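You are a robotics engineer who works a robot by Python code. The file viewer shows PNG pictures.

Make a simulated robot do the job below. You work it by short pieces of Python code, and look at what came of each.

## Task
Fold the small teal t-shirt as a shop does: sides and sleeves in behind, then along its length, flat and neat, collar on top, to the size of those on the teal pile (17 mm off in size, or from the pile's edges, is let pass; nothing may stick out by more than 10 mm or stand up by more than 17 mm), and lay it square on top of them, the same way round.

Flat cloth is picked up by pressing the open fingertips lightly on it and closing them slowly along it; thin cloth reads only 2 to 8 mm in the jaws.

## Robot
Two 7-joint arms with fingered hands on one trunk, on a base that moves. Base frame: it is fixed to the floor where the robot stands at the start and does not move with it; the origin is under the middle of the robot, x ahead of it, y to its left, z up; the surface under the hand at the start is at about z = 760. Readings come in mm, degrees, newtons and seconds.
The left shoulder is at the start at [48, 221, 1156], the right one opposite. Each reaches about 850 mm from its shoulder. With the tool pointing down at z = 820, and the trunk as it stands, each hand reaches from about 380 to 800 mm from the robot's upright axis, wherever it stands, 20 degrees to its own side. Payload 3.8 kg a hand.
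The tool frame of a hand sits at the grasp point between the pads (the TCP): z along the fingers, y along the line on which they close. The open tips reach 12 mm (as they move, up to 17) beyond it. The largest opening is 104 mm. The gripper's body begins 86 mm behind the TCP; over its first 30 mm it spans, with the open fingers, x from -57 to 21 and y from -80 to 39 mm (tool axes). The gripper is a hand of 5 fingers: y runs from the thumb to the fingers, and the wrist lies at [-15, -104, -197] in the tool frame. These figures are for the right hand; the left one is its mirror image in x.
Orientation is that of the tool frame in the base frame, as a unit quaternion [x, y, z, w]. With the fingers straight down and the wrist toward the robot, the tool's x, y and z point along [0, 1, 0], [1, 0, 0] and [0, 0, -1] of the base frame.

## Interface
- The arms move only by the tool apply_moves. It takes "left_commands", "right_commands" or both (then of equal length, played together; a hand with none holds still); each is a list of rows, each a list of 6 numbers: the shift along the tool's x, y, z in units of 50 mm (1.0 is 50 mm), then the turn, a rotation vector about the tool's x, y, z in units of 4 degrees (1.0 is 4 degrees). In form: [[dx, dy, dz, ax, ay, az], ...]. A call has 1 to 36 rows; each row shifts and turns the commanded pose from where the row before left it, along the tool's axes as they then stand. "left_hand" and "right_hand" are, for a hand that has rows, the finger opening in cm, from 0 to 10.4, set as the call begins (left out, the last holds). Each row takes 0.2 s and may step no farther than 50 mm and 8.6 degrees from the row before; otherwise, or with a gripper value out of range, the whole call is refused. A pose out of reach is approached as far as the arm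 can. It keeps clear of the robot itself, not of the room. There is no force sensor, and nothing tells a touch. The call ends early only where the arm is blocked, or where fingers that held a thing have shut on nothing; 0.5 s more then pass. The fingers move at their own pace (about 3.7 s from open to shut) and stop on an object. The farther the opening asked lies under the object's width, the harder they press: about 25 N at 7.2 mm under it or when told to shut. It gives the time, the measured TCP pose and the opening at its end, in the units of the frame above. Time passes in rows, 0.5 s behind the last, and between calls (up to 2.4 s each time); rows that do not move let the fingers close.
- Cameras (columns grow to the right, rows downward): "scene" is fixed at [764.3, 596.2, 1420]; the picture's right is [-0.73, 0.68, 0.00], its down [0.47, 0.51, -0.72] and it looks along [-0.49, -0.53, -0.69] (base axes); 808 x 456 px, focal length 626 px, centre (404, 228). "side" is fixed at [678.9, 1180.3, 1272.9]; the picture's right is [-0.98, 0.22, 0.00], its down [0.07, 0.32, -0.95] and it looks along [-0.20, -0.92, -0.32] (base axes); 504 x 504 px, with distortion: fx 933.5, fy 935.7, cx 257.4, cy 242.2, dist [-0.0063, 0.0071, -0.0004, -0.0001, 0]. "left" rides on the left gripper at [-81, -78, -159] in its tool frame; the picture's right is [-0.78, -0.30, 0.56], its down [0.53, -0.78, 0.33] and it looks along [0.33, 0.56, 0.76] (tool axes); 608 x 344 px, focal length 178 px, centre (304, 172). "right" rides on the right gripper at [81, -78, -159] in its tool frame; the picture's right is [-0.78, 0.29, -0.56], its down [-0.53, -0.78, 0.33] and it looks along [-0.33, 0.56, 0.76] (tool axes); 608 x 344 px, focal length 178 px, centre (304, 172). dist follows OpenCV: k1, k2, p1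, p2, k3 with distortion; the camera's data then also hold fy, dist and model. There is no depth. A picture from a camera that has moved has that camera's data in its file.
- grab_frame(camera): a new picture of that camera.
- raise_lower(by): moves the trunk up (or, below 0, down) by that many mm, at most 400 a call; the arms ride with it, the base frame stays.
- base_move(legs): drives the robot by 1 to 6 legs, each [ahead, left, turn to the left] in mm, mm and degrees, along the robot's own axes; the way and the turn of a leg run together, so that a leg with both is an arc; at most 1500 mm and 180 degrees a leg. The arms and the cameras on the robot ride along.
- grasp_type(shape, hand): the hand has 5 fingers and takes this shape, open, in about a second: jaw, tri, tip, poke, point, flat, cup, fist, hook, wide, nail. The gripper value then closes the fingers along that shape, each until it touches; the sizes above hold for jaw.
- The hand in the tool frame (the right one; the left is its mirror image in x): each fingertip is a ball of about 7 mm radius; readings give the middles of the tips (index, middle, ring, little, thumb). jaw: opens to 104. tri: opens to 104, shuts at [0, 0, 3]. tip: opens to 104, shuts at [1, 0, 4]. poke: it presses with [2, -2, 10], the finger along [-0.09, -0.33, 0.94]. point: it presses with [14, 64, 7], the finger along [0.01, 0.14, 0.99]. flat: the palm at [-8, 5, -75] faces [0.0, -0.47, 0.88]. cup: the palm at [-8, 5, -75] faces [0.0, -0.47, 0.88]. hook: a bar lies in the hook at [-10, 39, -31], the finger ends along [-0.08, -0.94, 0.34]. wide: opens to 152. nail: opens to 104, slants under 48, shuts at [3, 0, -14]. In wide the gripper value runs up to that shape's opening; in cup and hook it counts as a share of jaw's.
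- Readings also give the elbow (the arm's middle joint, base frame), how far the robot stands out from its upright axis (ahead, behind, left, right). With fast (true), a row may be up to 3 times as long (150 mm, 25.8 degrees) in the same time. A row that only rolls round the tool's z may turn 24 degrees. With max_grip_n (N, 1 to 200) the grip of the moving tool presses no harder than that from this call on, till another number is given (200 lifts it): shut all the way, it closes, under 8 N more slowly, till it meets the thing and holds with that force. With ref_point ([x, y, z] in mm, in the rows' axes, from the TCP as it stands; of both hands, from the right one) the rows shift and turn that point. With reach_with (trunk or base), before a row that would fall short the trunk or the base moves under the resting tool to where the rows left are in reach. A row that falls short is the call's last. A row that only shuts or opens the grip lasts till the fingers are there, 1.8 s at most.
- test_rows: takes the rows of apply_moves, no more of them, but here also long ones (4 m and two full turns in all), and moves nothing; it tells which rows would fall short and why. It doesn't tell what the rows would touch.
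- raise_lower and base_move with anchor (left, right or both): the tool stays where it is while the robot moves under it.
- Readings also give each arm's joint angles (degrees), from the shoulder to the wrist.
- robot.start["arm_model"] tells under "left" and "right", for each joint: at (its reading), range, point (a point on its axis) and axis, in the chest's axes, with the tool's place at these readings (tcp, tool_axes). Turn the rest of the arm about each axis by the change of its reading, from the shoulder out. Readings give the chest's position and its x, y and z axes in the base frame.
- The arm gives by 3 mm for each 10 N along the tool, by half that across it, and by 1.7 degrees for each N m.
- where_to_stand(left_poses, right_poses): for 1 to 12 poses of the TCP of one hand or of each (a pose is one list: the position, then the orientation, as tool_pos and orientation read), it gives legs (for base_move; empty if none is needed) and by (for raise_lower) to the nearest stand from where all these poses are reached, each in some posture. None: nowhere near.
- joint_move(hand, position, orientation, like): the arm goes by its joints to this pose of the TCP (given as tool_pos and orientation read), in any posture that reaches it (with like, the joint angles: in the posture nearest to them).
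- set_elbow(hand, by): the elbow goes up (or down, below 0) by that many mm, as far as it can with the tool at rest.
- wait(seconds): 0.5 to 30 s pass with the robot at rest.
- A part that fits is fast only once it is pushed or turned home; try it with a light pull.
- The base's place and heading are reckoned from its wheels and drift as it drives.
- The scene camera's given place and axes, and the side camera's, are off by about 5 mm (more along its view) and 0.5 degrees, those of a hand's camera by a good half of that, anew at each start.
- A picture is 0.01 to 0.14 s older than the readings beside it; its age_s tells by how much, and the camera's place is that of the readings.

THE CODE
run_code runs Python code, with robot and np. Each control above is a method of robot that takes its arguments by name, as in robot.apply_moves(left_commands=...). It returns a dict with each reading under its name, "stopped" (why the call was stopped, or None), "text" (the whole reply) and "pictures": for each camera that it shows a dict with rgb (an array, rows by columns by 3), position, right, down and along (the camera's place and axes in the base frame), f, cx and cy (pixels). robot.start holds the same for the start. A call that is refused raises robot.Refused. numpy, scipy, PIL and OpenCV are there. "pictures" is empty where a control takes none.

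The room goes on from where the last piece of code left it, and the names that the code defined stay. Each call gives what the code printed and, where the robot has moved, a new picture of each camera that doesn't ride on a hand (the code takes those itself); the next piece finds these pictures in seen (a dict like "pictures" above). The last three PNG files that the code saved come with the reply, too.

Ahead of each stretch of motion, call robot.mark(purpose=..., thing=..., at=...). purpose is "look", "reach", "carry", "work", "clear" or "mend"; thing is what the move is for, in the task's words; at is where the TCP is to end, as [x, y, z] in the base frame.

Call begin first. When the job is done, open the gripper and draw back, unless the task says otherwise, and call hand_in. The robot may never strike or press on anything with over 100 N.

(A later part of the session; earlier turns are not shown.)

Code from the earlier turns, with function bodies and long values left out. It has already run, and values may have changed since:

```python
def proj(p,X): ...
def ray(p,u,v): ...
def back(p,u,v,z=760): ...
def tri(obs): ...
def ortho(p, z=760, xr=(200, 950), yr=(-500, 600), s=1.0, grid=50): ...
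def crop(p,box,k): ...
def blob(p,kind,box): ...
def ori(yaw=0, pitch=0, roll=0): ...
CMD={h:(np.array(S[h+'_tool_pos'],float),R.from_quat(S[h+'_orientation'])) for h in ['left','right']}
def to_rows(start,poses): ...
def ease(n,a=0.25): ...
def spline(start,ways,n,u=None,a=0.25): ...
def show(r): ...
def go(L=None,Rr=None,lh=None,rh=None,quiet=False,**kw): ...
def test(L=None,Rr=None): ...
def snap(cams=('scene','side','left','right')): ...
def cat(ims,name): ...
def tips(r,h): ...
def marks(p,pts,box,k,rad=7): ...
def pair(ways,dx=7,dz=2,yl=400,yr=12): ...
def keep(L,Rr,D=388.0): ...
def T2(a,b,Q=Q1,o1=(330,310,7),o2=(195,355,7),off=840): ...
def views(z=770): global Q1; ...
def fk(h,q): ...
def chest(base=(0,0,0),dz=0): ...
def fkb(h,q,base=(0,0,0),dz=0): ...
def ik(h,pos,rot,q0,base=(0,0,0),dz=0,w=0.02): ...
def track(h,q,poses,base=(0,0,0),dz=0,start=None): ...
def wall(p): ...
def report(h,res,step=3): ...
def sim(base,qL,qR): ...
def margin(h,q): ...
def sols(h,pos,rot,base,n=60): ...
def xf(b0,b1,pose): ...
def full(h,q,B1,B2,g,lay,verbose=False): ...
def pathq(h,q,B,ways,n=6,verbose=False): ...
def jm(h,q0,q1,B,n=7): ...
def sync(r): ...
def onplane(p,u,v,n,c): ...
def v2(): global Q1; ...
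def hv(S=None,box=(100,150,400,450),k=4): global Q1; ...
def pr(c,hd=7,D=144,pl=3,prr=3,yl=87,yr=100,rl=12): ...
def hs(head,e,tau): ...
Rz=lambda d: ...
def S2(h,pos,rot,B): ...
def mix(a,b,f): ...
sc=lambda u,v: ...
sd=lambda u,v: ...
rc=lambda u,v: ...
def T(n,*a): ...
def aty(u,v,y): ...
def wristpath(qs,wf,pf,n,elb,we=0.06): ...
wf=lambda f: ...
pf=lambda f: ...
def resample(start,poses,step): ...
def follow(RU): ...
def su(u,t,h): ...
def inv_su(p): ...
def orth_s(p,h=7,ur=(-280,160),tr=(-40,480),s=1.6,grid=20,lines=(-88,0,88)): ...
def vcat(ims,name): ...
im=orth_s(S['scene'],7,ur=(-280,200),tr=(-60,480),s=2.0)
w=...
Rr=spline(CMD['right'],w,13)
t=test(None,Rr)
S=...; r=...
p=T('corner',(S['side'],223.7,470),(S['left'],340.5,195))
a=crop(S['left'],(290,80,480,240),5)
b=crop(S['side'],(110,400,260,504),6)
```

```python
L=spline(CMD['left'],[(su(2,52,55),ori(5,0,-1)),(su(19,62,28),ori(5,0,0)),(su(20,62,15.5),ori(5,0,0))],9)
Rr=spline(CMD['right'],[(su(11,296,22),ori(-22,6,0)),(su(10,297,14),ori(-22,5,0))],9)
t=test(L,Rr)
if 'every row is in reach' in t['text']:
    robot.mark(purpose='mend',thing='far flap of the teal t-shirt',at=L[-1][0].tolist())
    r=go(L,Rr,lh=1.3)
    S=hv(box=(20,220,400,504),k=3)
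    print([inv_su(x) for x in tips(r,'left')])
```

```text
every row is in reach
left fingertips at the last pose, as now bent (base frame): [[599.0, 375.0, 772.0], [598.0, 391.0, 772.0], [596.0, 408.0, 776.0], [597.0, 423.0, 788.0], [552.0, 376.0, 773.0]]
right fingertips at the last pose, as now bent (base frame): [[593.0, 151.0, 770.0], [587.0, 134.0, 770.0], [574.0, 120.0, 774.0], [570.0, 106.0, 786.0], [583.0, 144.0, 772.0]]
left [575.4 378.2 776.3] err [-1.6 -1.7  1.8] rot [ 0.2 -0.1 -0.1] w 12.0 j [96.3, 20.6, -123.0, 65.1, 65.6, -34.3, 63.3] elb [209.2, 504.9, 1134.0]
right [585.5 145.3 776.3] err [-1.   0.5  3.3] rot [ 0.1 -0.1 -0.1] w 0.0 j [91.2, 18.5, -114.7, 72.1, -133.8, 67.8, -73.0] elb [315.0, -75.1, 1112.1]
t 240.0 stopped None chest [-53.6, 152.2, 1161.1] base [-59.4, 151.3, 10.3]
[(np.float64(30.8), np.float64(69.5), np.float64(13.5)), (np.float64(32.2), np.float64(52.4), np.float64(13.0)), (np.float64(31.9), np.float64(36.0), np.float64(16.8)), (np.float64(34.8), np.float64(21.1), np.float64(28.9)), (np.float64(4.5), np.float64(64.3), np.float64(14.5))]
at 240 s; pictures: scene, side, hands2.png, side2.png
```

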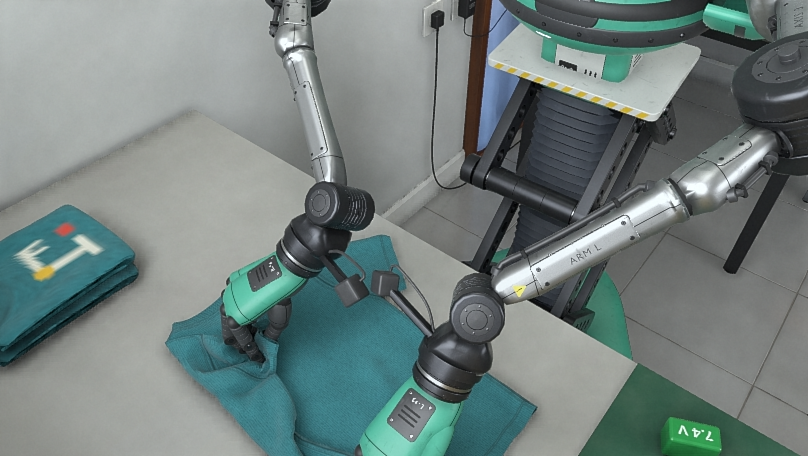

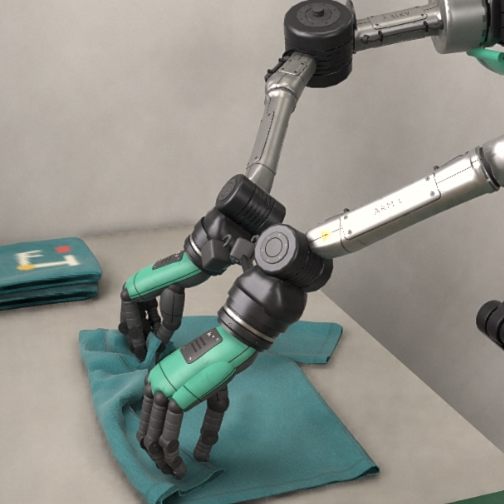

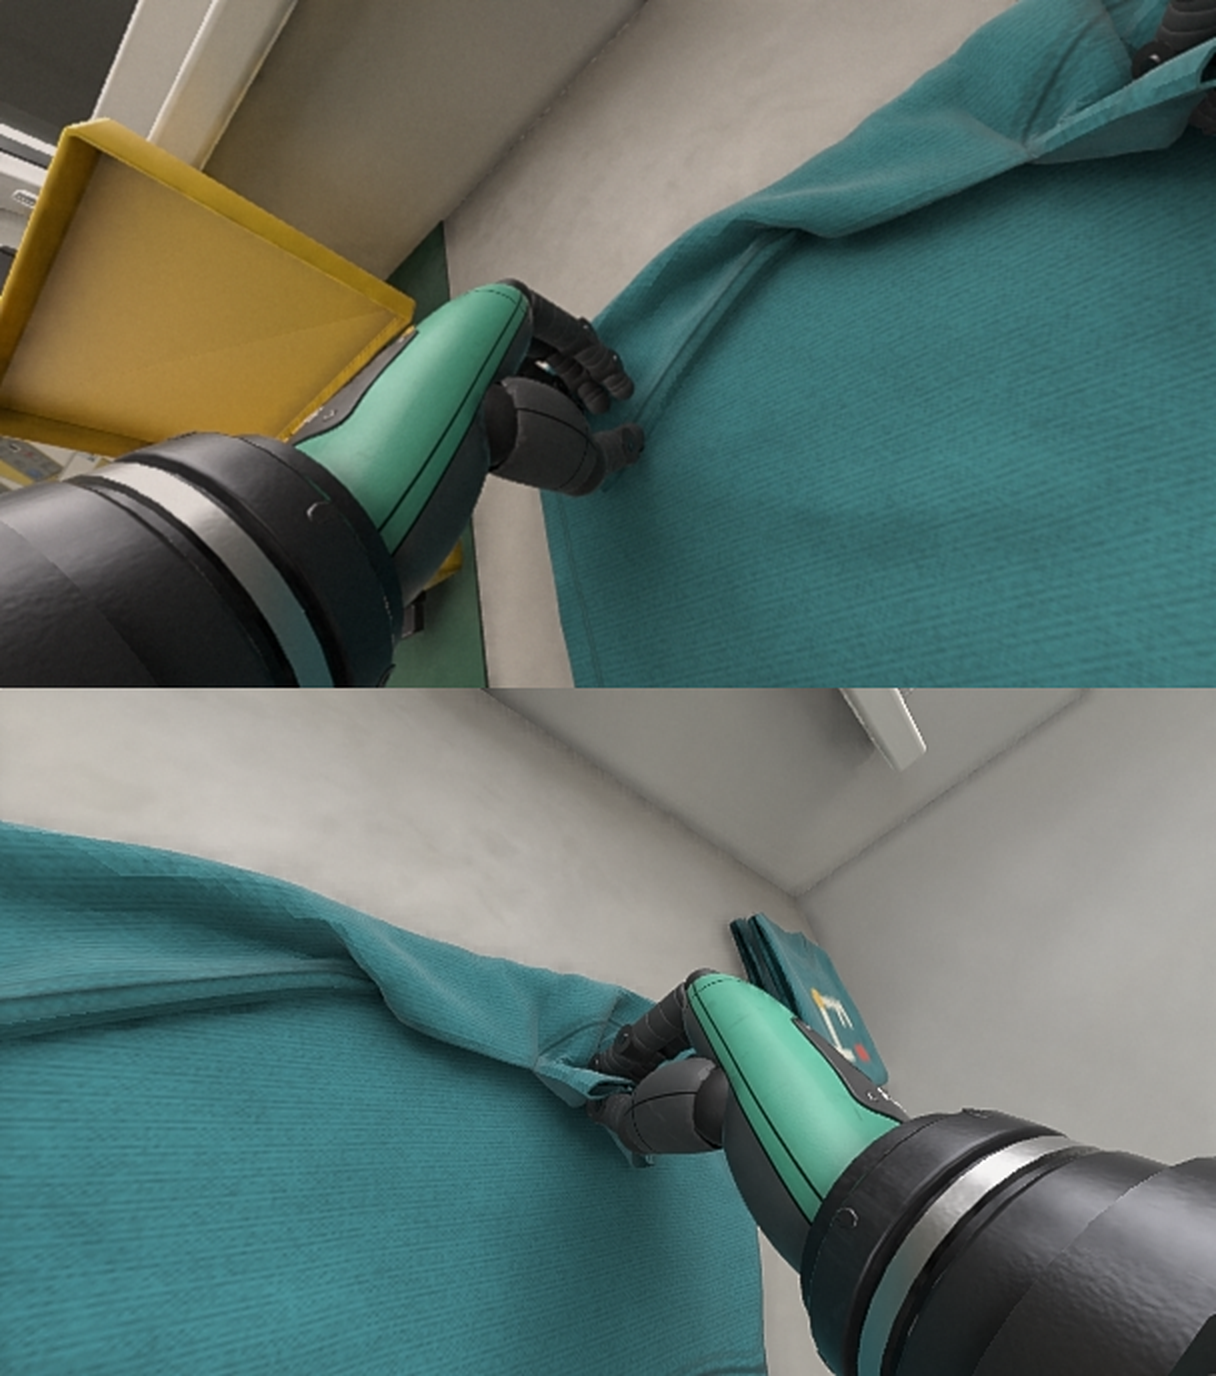

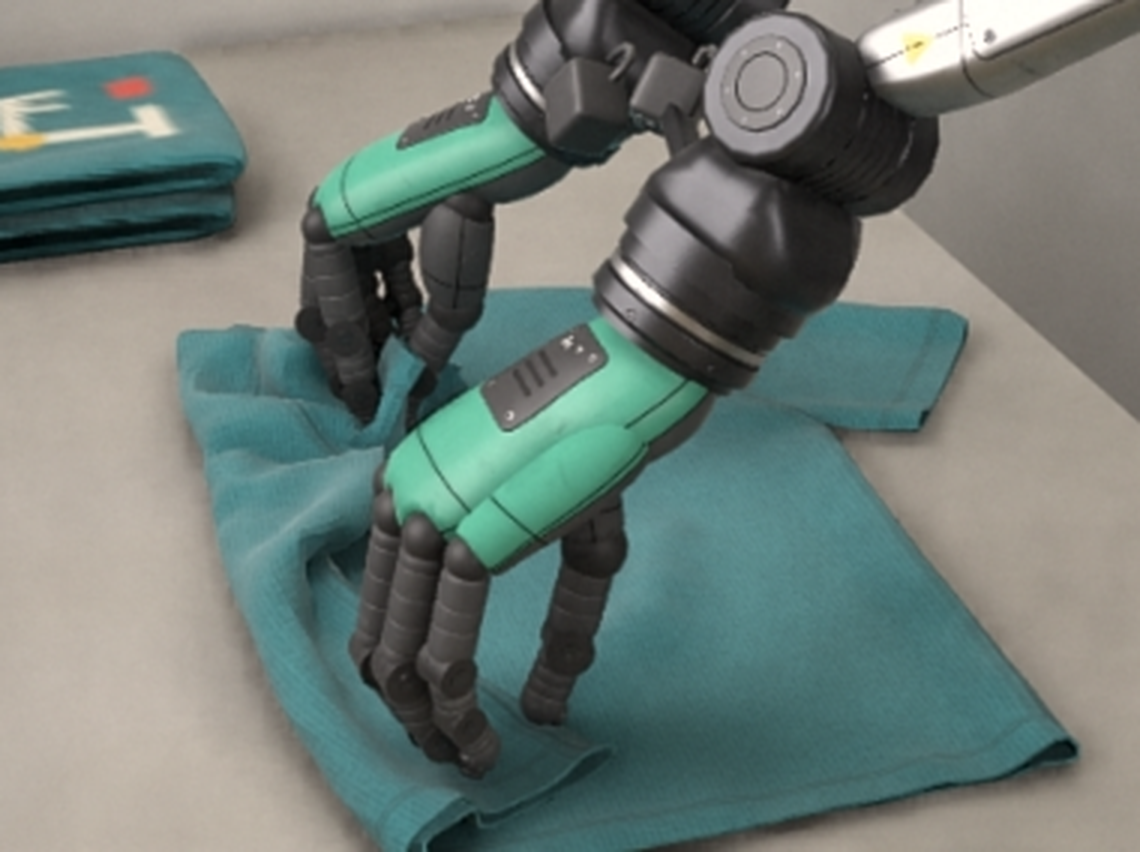

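```python
L=spline(CMD['left'],[(su(22,44,15),ori(5,0,0)),(su(27,22,15),ori(5,0,0))],8)
t=test(L,None)
if 'every row is in reach' in t['text']:
    robot.mark(purpose='mend',thing='far flap of the teal t-shirt',at=L[-1][0].tolist())
    r=go(L,None)
    S=hv(box=(20,220,400,504),k=3)
    vcat([orth_s(S['scene'],7,ur=(-180,160),s=1.9),orth_s(S['left'],7,ur=(-80,140),s=1.9),orth_s(S['right'],7,ur=(-80,140),s=1.9)],'/tmp/o2.png')
```

```text
every row is in reach
left fingertips at the last pose, as now bent (base frame): [[593.0, 414.0, 772.0], [592.0, 431.0, 772.0], [591.0, 448.0, 776.0], [592.0, 462.0, 788.0], [566.0, 418.0, 772.0]]
left [579.1 418.7 776. ] err [-1.6 -1.6  2. ] rot [ 0.2  0.  -0.1] w 12.0 j [95.4, 24.2, -122.0, 62.9, 69.4, -31.9, 55.6] elb [201.1, 521.0, 1130.0]
right [585.5 145.4 776.4] err [-1.   0.6  3.4] rot [ 0.1 -0.1 -0.1] w 0.0 j [91.2, 18.5, -114.7, 72.1, -133.8, 67.8, -73.1] elb [315.0, -75.1, 1112.1]
t 241.8 stopped None chest [-53.5, 152.2, 1161.0] base [-59.4, 151.3, 10.3]
at 242 s; pictures: scene, side, hands2.png, side2.png, o2.png
```

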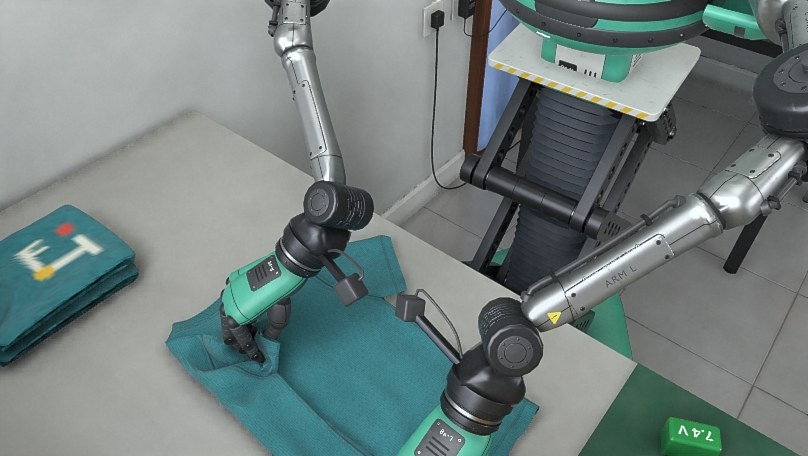

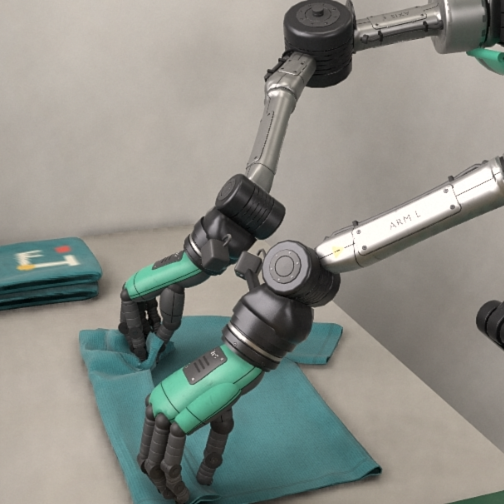

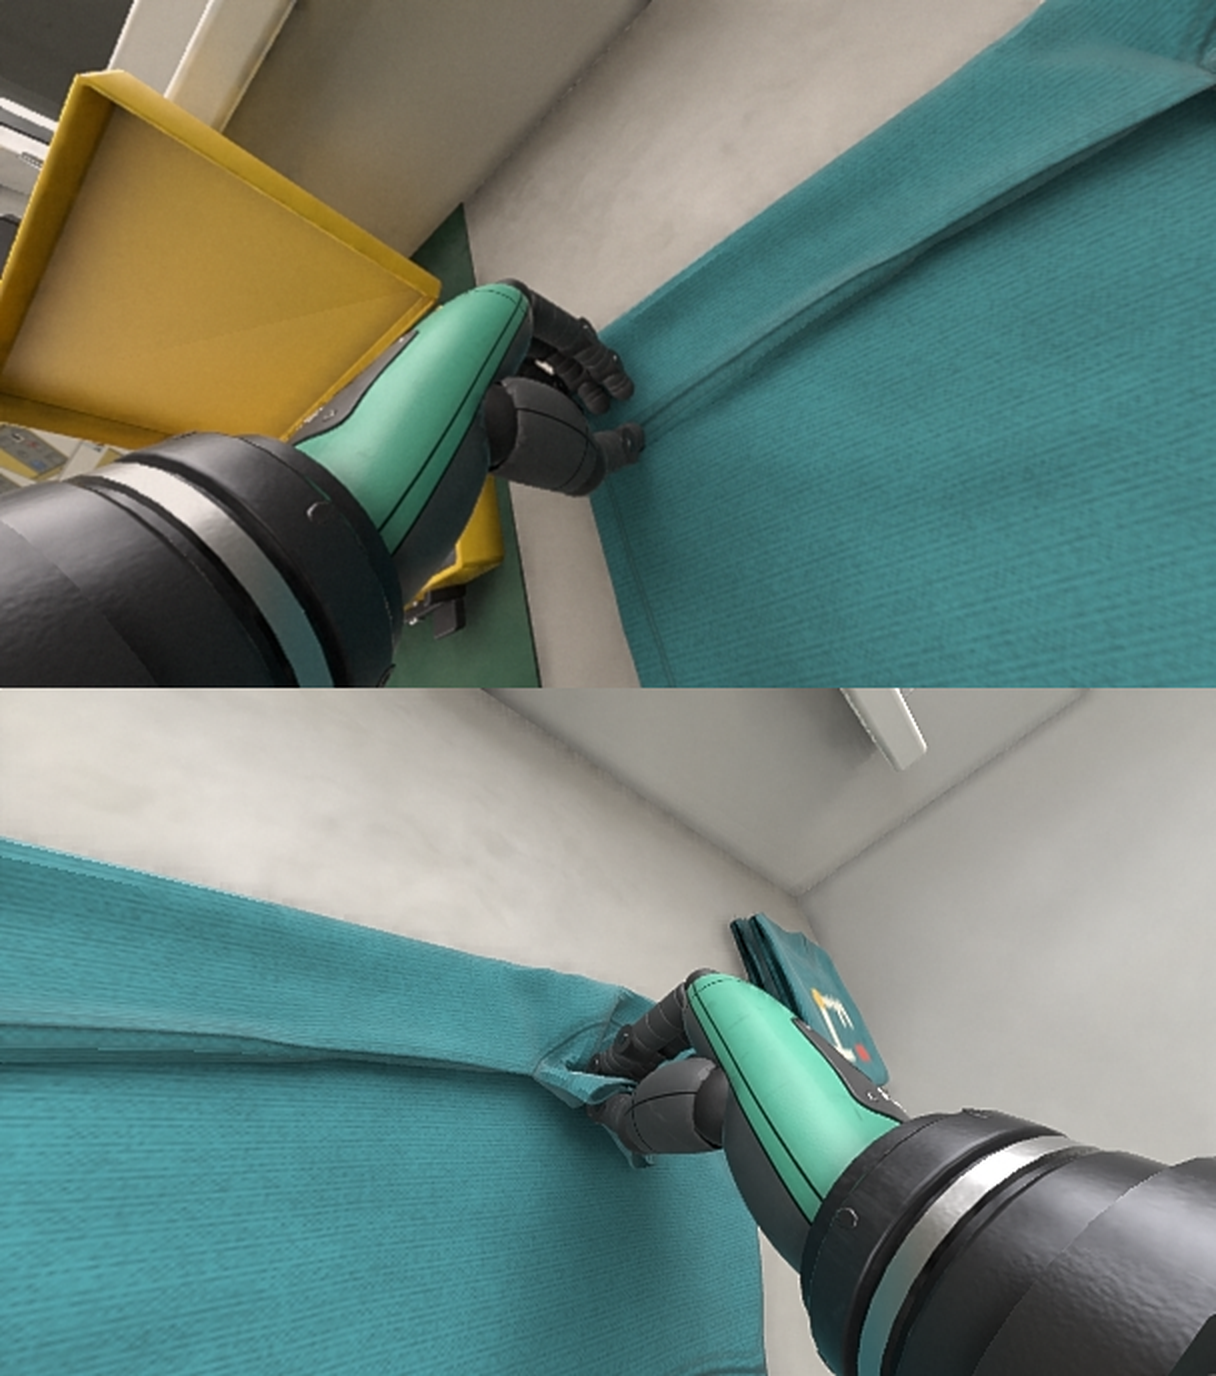

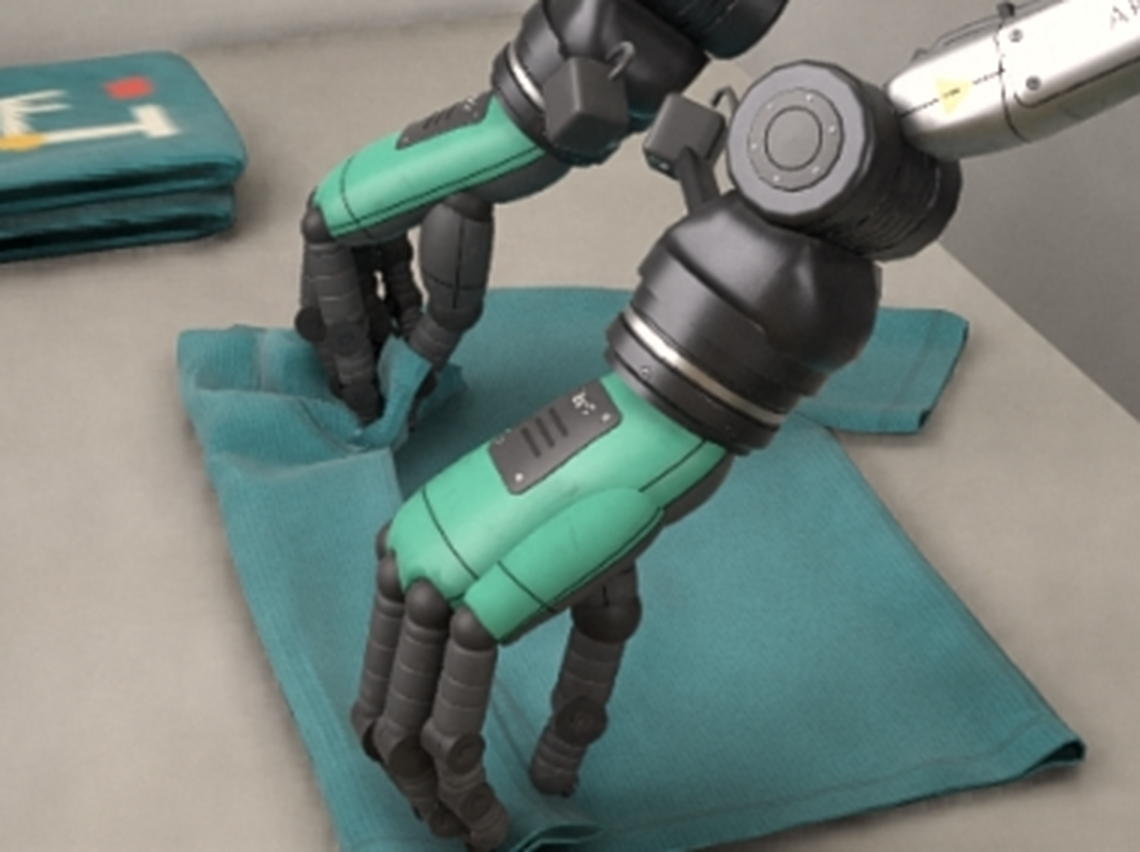

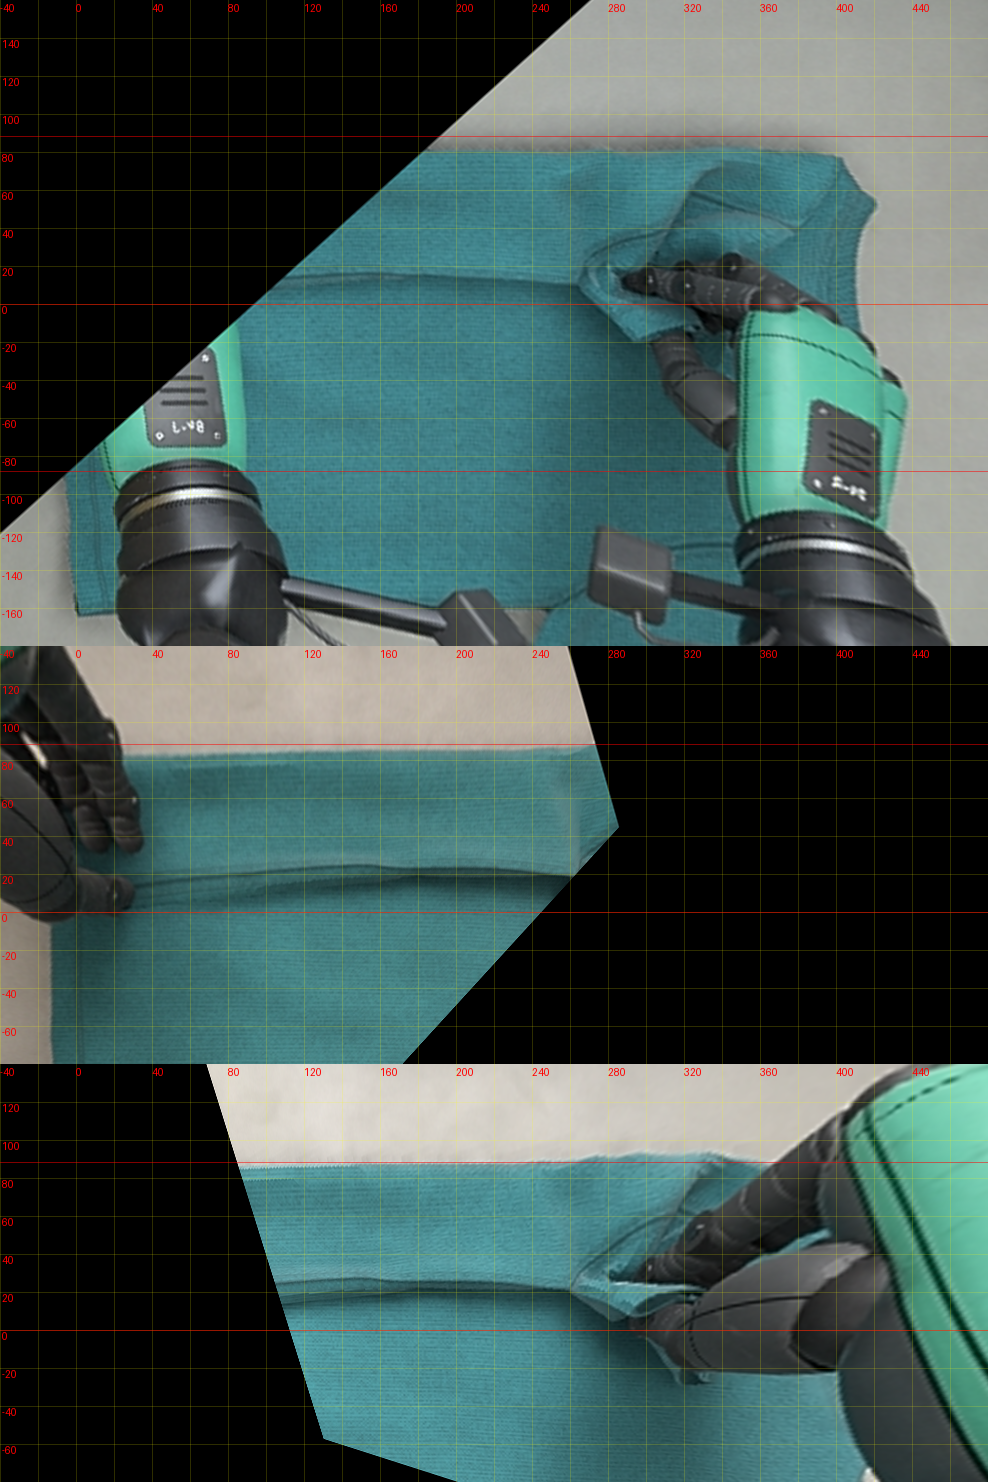

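```python
Rr=spline(CMD['right'],[(su(6,296,20),ori(-22,5,0)),(su(-6,292,23),ori(-22,5,0)),(su(-42,282,29),ori(-20,4,0)),(su(-85,282,85),ori(-15,2,0))],16,u=[0,0.14,0.45,0.72,1],a=0.12)
L=spline(CMD['left'],[(su(25,21,34),ori(5,0,0)),(su(-20,18,75),ori(5,0,0)),(su(-110,16,95),ori(5,0,0))],16,u=[0,0.25,0.6,1],a=0.2)
t=test(L,Rr)
if 'every row is in reach' in t['text']:
    robot.mark(purpose='clear',thing='far sleeve of the teal t-shirt',at=Rr[-1][0].tolist())
    r=go(L,Rr,lh=3.0,rh=3.0)
    S=hv(box=(20,220,400,504),k=3)
    vcat([orth_s(S['scene'],7,ur=(-280,120),s=1.9),orth_s(S['left'],7,ur=(-200,120),s=1.9)],'/tmp/o2.png')
```

```text
every row is in reach
left fingertips at the last pose, as now bent (base frame): [[456.0, 409.0, 851.0], [454.0, 425.0, 851.0], [454.0, 443.0, 855.0], [455.0, 457.0, 867.0], [428.0, 412.0, 852.0]]
right fingertips at the last pose, as now bent (base frame): [[496.0, 159.0, 840.0], [492.0, 141.0, 840.0], [481.0, 126.0, 845.0], [480.0, 111.0, 857.0], [487.0, 151.0, 843.0]]
left [442.3 413.4 855.6] err [-1.4 -1.6  1.6] rot [ 0.2 -0.1 -0.1] w 29.4 j [110.4, 50.2, -122.5, 110.0, 50.8, -48.8, 74.3] elb [111.0, 618.0, 1185.9]
right [488.9 152.5 845.6] err [-1.7  0.6  1.6] rot [ 0.1 -0.1 -0.2] w 30.0 j [101.0, 30.1, -113.0, 102.8, -131.5, 78.2, -70.2] elb [309.0, -132.0, 1160.0]
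t 245.5 stopped None chest [-52.9, 152.4, 1160.6] base [-59.4, 151.3, 10.3]
at 245 s; pictures: scene, side, hands2.png, side2.png, o2.png
```

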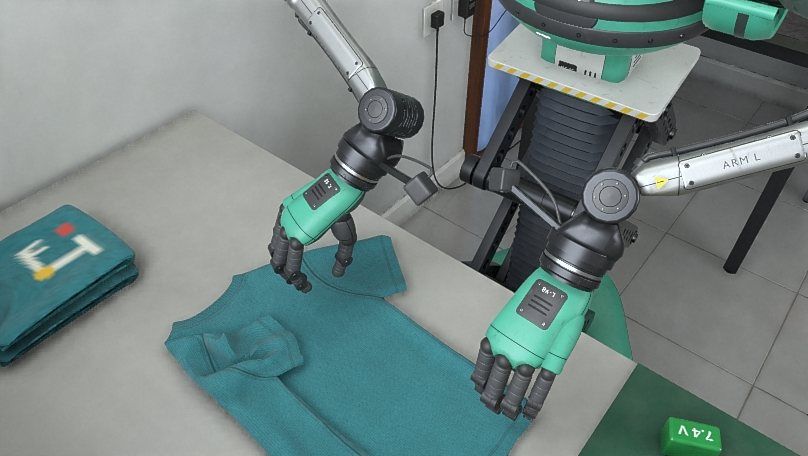

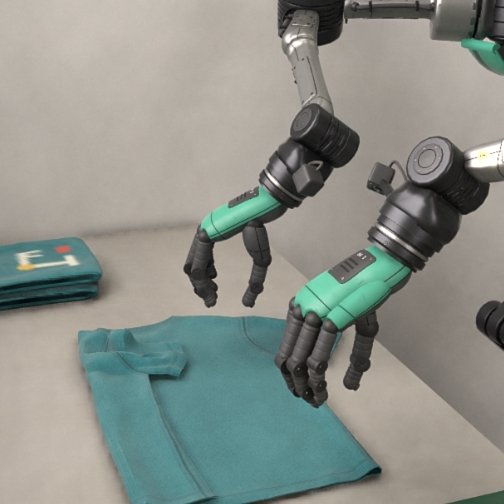

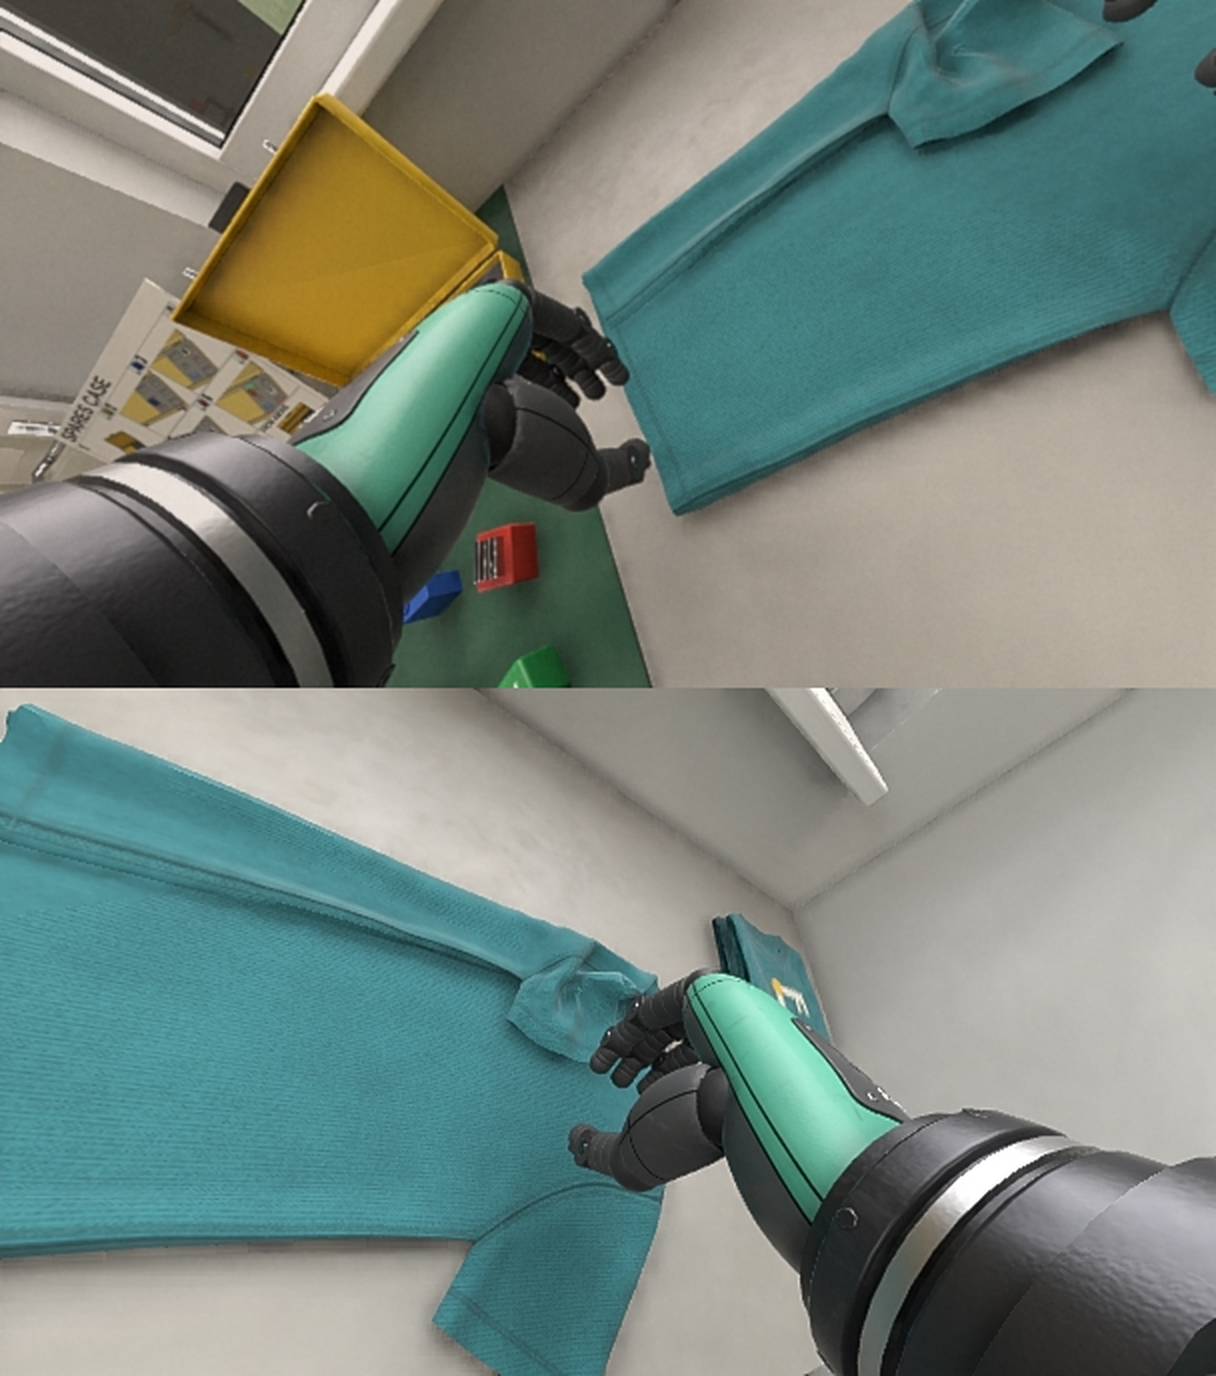

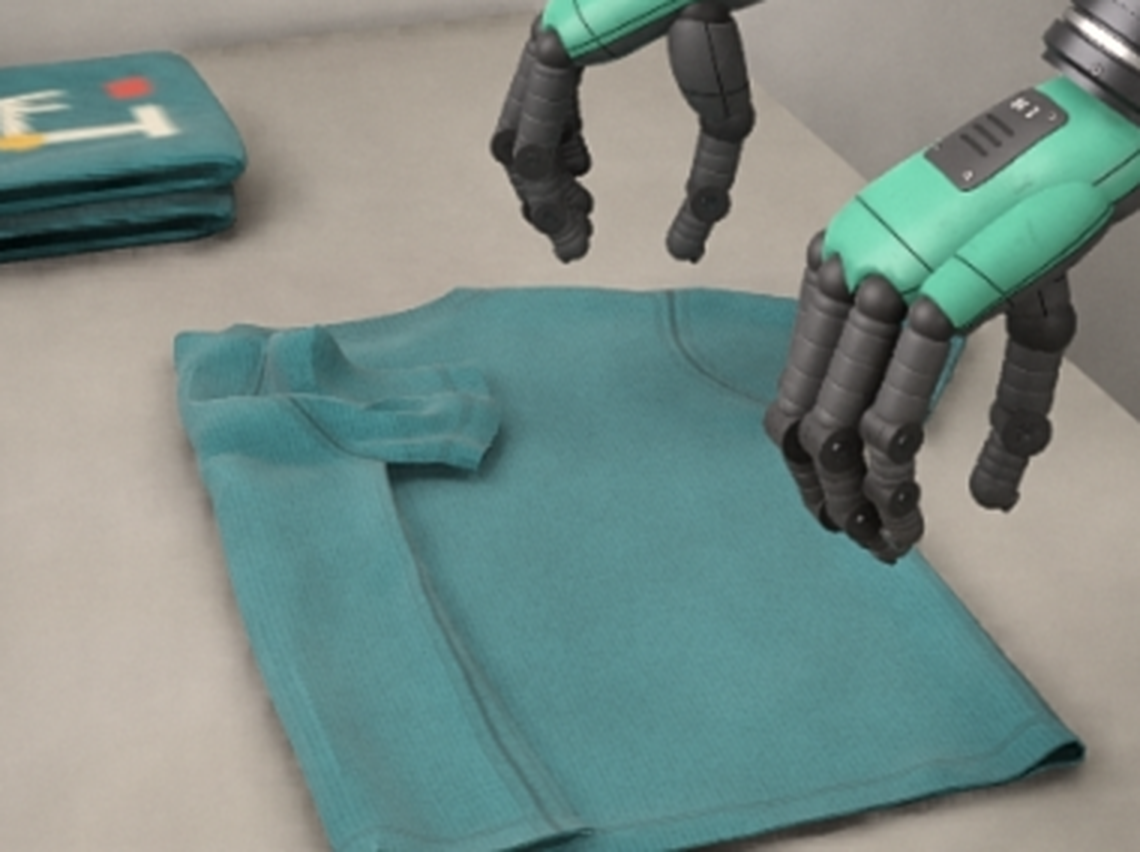

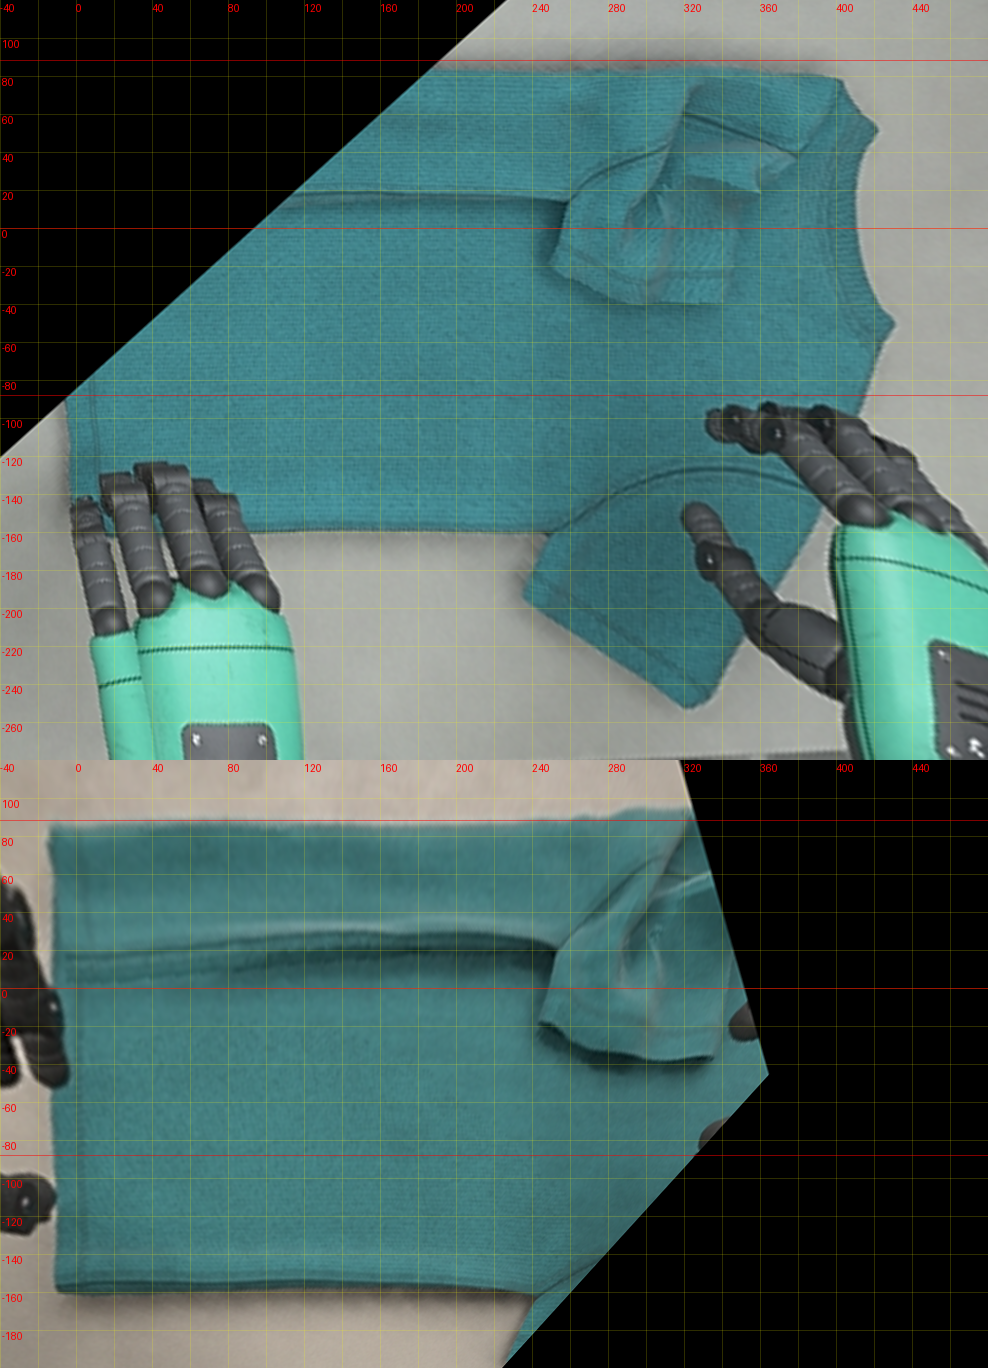

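```python
a=crop(S['scene'],(150,280,330,400),7); b=crop(S['side'],(65,305,215,395),8); c=crop(S['left'],(420,0,580,90),7)
vcat([a,b],'/tmp/c.png'); c.save('/tmp/c2.png')
orth_s(S['scene'],12,ur=(-90,110),tr=(220,440),s=5,grid=10).save('/tmp/o1.png')
```

```text
at 245 s; pictures: c.png, c2.png, o1.png
```

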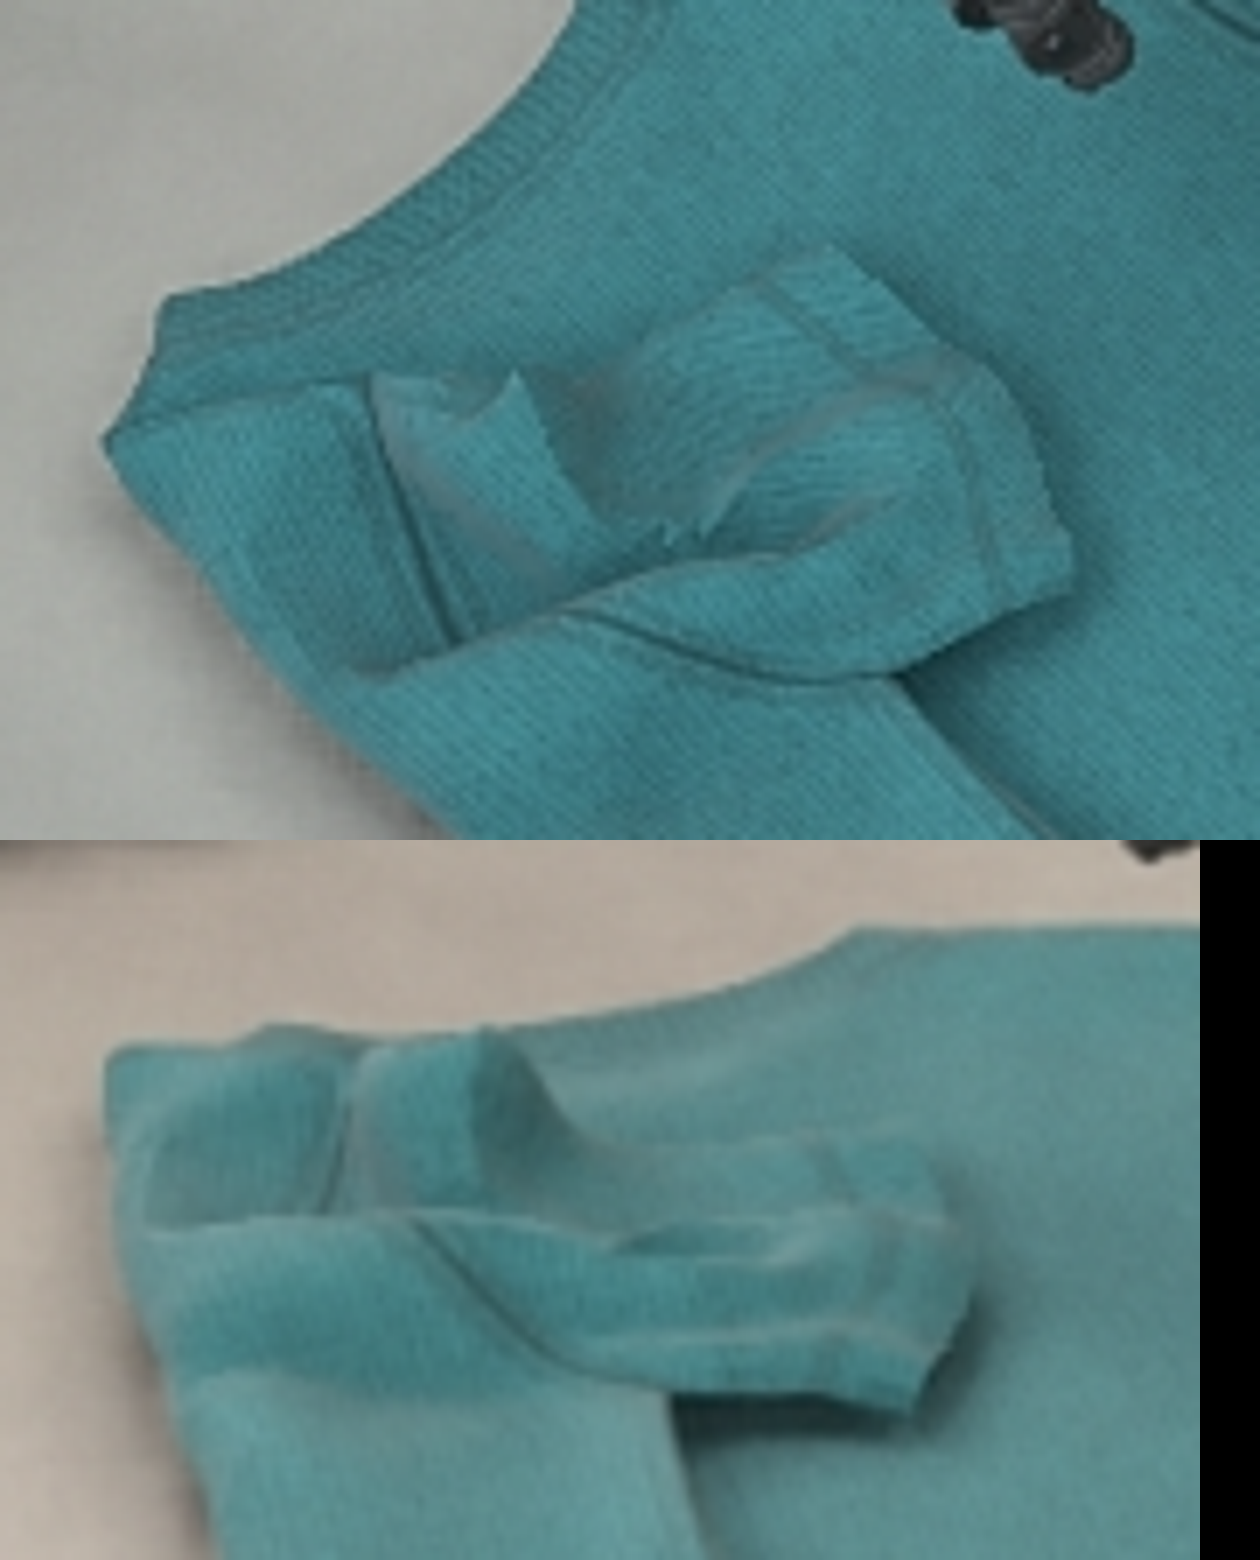

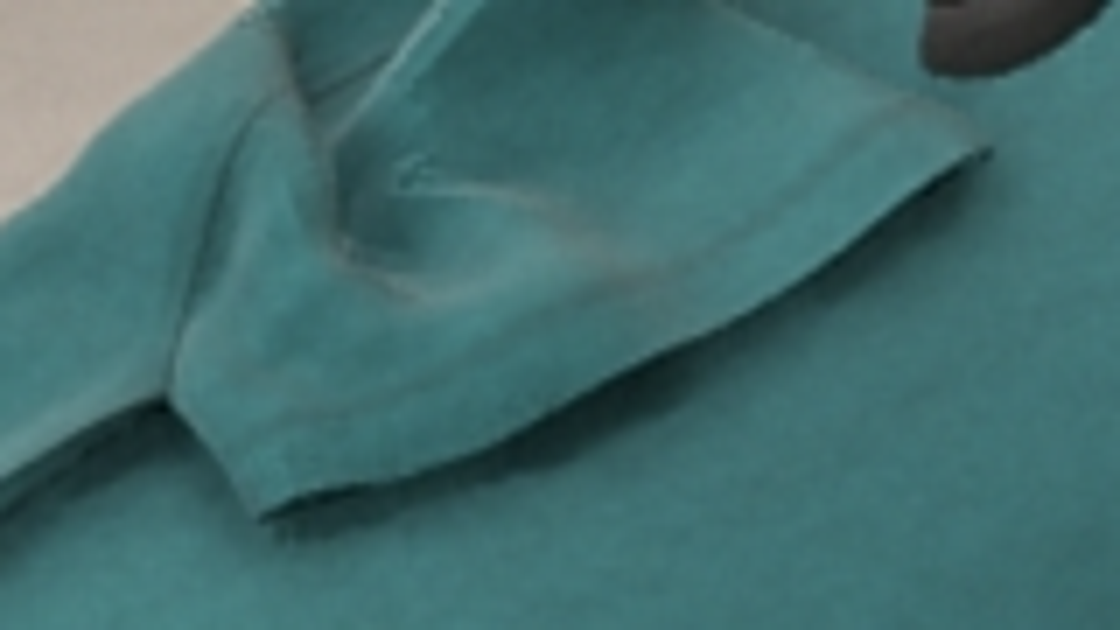

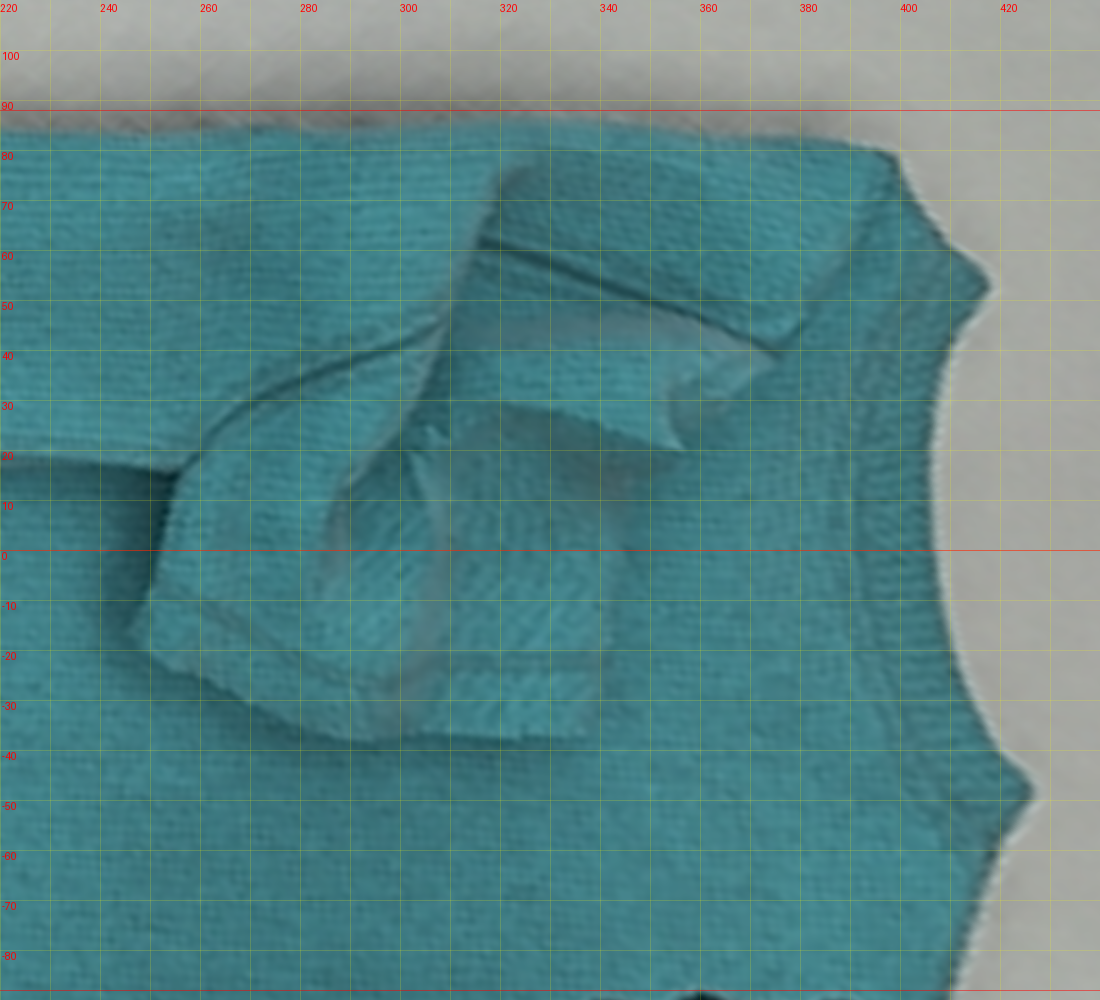

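```python
for n,a,b in [('peak',(224,333.1),(125.9,328.5)),('ridge',(230.7,367.1),(116.3,351.9)),('armpit',(277,377),(148.5,374.3)),('cufflow',(303,364),(179.5,376.3)),('tip',(268.5,315),(180.5,341.5)),('shoulderpt',(203,333.8),(110,329.5)),('collarR',(174,322.5),(99,328))]:
    p=T(n,(S['scene'],*a),(S['side'],*b)); print('   ',[float(x) for x in inv_su(p)])
```

```text
peak [609. 107. 797.] [[-0.6, 0.6], [0.7, -0.3]]
    [28.9, 336.2, 37.6]
ridge [625. 146. 784.] [[0.1, -0.1], [-0.1, -0.0]]
    [48.4, 299.1, 24.9]
armpit [590. 187. 771.] [[-0.5, 0.6], [0.7, -0.4]]
    [17.1, 255.2, 12.0]
cufflow [554. 190. 766.] [[-0.3, 0.3], [0.4, -0.2]]
    [-18.3, 249.0, 7.0]
tip [541.  99. 767.] [[0.3, -0.4], [-0.5, 0.2]]
    [-38.9, 339.4, 8.5]
shoulderpt [626.  83. 786.] [[-1.0, 1.0], [1.3, -0.5]]
    [44.5, 362.3, 27.3]
collarR [638.  21. 762.] [[-0.5, 0.5], [0.7, -0.3]]
    [51.6, 425.1, 3.1]
at 245 s; pictures: none, as the robot has not moved
```

```python
Rr=spline(CMD['right'],[(su(-15,312,78),ori(-19,1,0)),(su(20,330,46),ori(-21,1,0)),(su(24,346,21),ori(-21,1,0)),(su(24,349,14.5),ori(-21,1,0))],11,u=[0,0.35,0.65,0.88,1])
t=test(None,Rr)
if 'every row is in reach' in t['text']:
    robot.mark(purpose='work',thing='far sleeve of the teal t-shirt',at=Rr[-1][0].tolist())
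    r=go(None,Rr,rh=5.3)
    S=hv(box=(40,260,240,420),k=5)
    print(r['right_fingertips']); print([[float(y) for y in inv_su(x)] for x in tips(r,'right')])
    crop(S['scene'],(150,260,350,400),6).save('/tmp/c.png')
```

```text
every row is in reach
right fingertips at the last pose, as now bent (base frame): [[626.0, 92.0, 771.0], [620.0, 76.0, 771.0], [614.0, 61.0, 775.0], [610.0, 46.0, 787.0], [582.0, 103.0, 771.0]]
left [442.5 413.5 855.5] err [-1.2 -1.5  1.5] rot [ 0.2  0.  -0.1] w 29.4 j [110.4, 50.1, -122.5, 109.9, 50.9, -48.7, 74.1] elb [111.0, 618.0, 1185.9]
right [603.7  94.9 775.8] err [-1.   0.7  2.3] rot [-0.1 -0.1  0.2] w 51.2 j [91.7, 25.7, -113.6, 71.8, -129.9, 62.0, -82.0] elb [310.9, -110.9, 1116.0]
t 247.9 stopped None chest [-53.2, 152.4, 1160.6] base [-59.4, 151.3, 10.3]
[[6.5, 33.2, 4.8], [-11.0, 33.4, 4.1], [-28.4, 34.4, 0.2], [-42.4, 36.1, -12.8], [-0.4, -34.0, 3.5]]
[[55.9, 356.7, 12.6], [48.5, 372.5, 13.3], [41.9, 388.6, 17.3], [37.2, 401.9, 30.3], [-7.7, 333.9, 12.7]]
at 248 s; pictures: scene, side, hands2.png, side2.png, c.png
```

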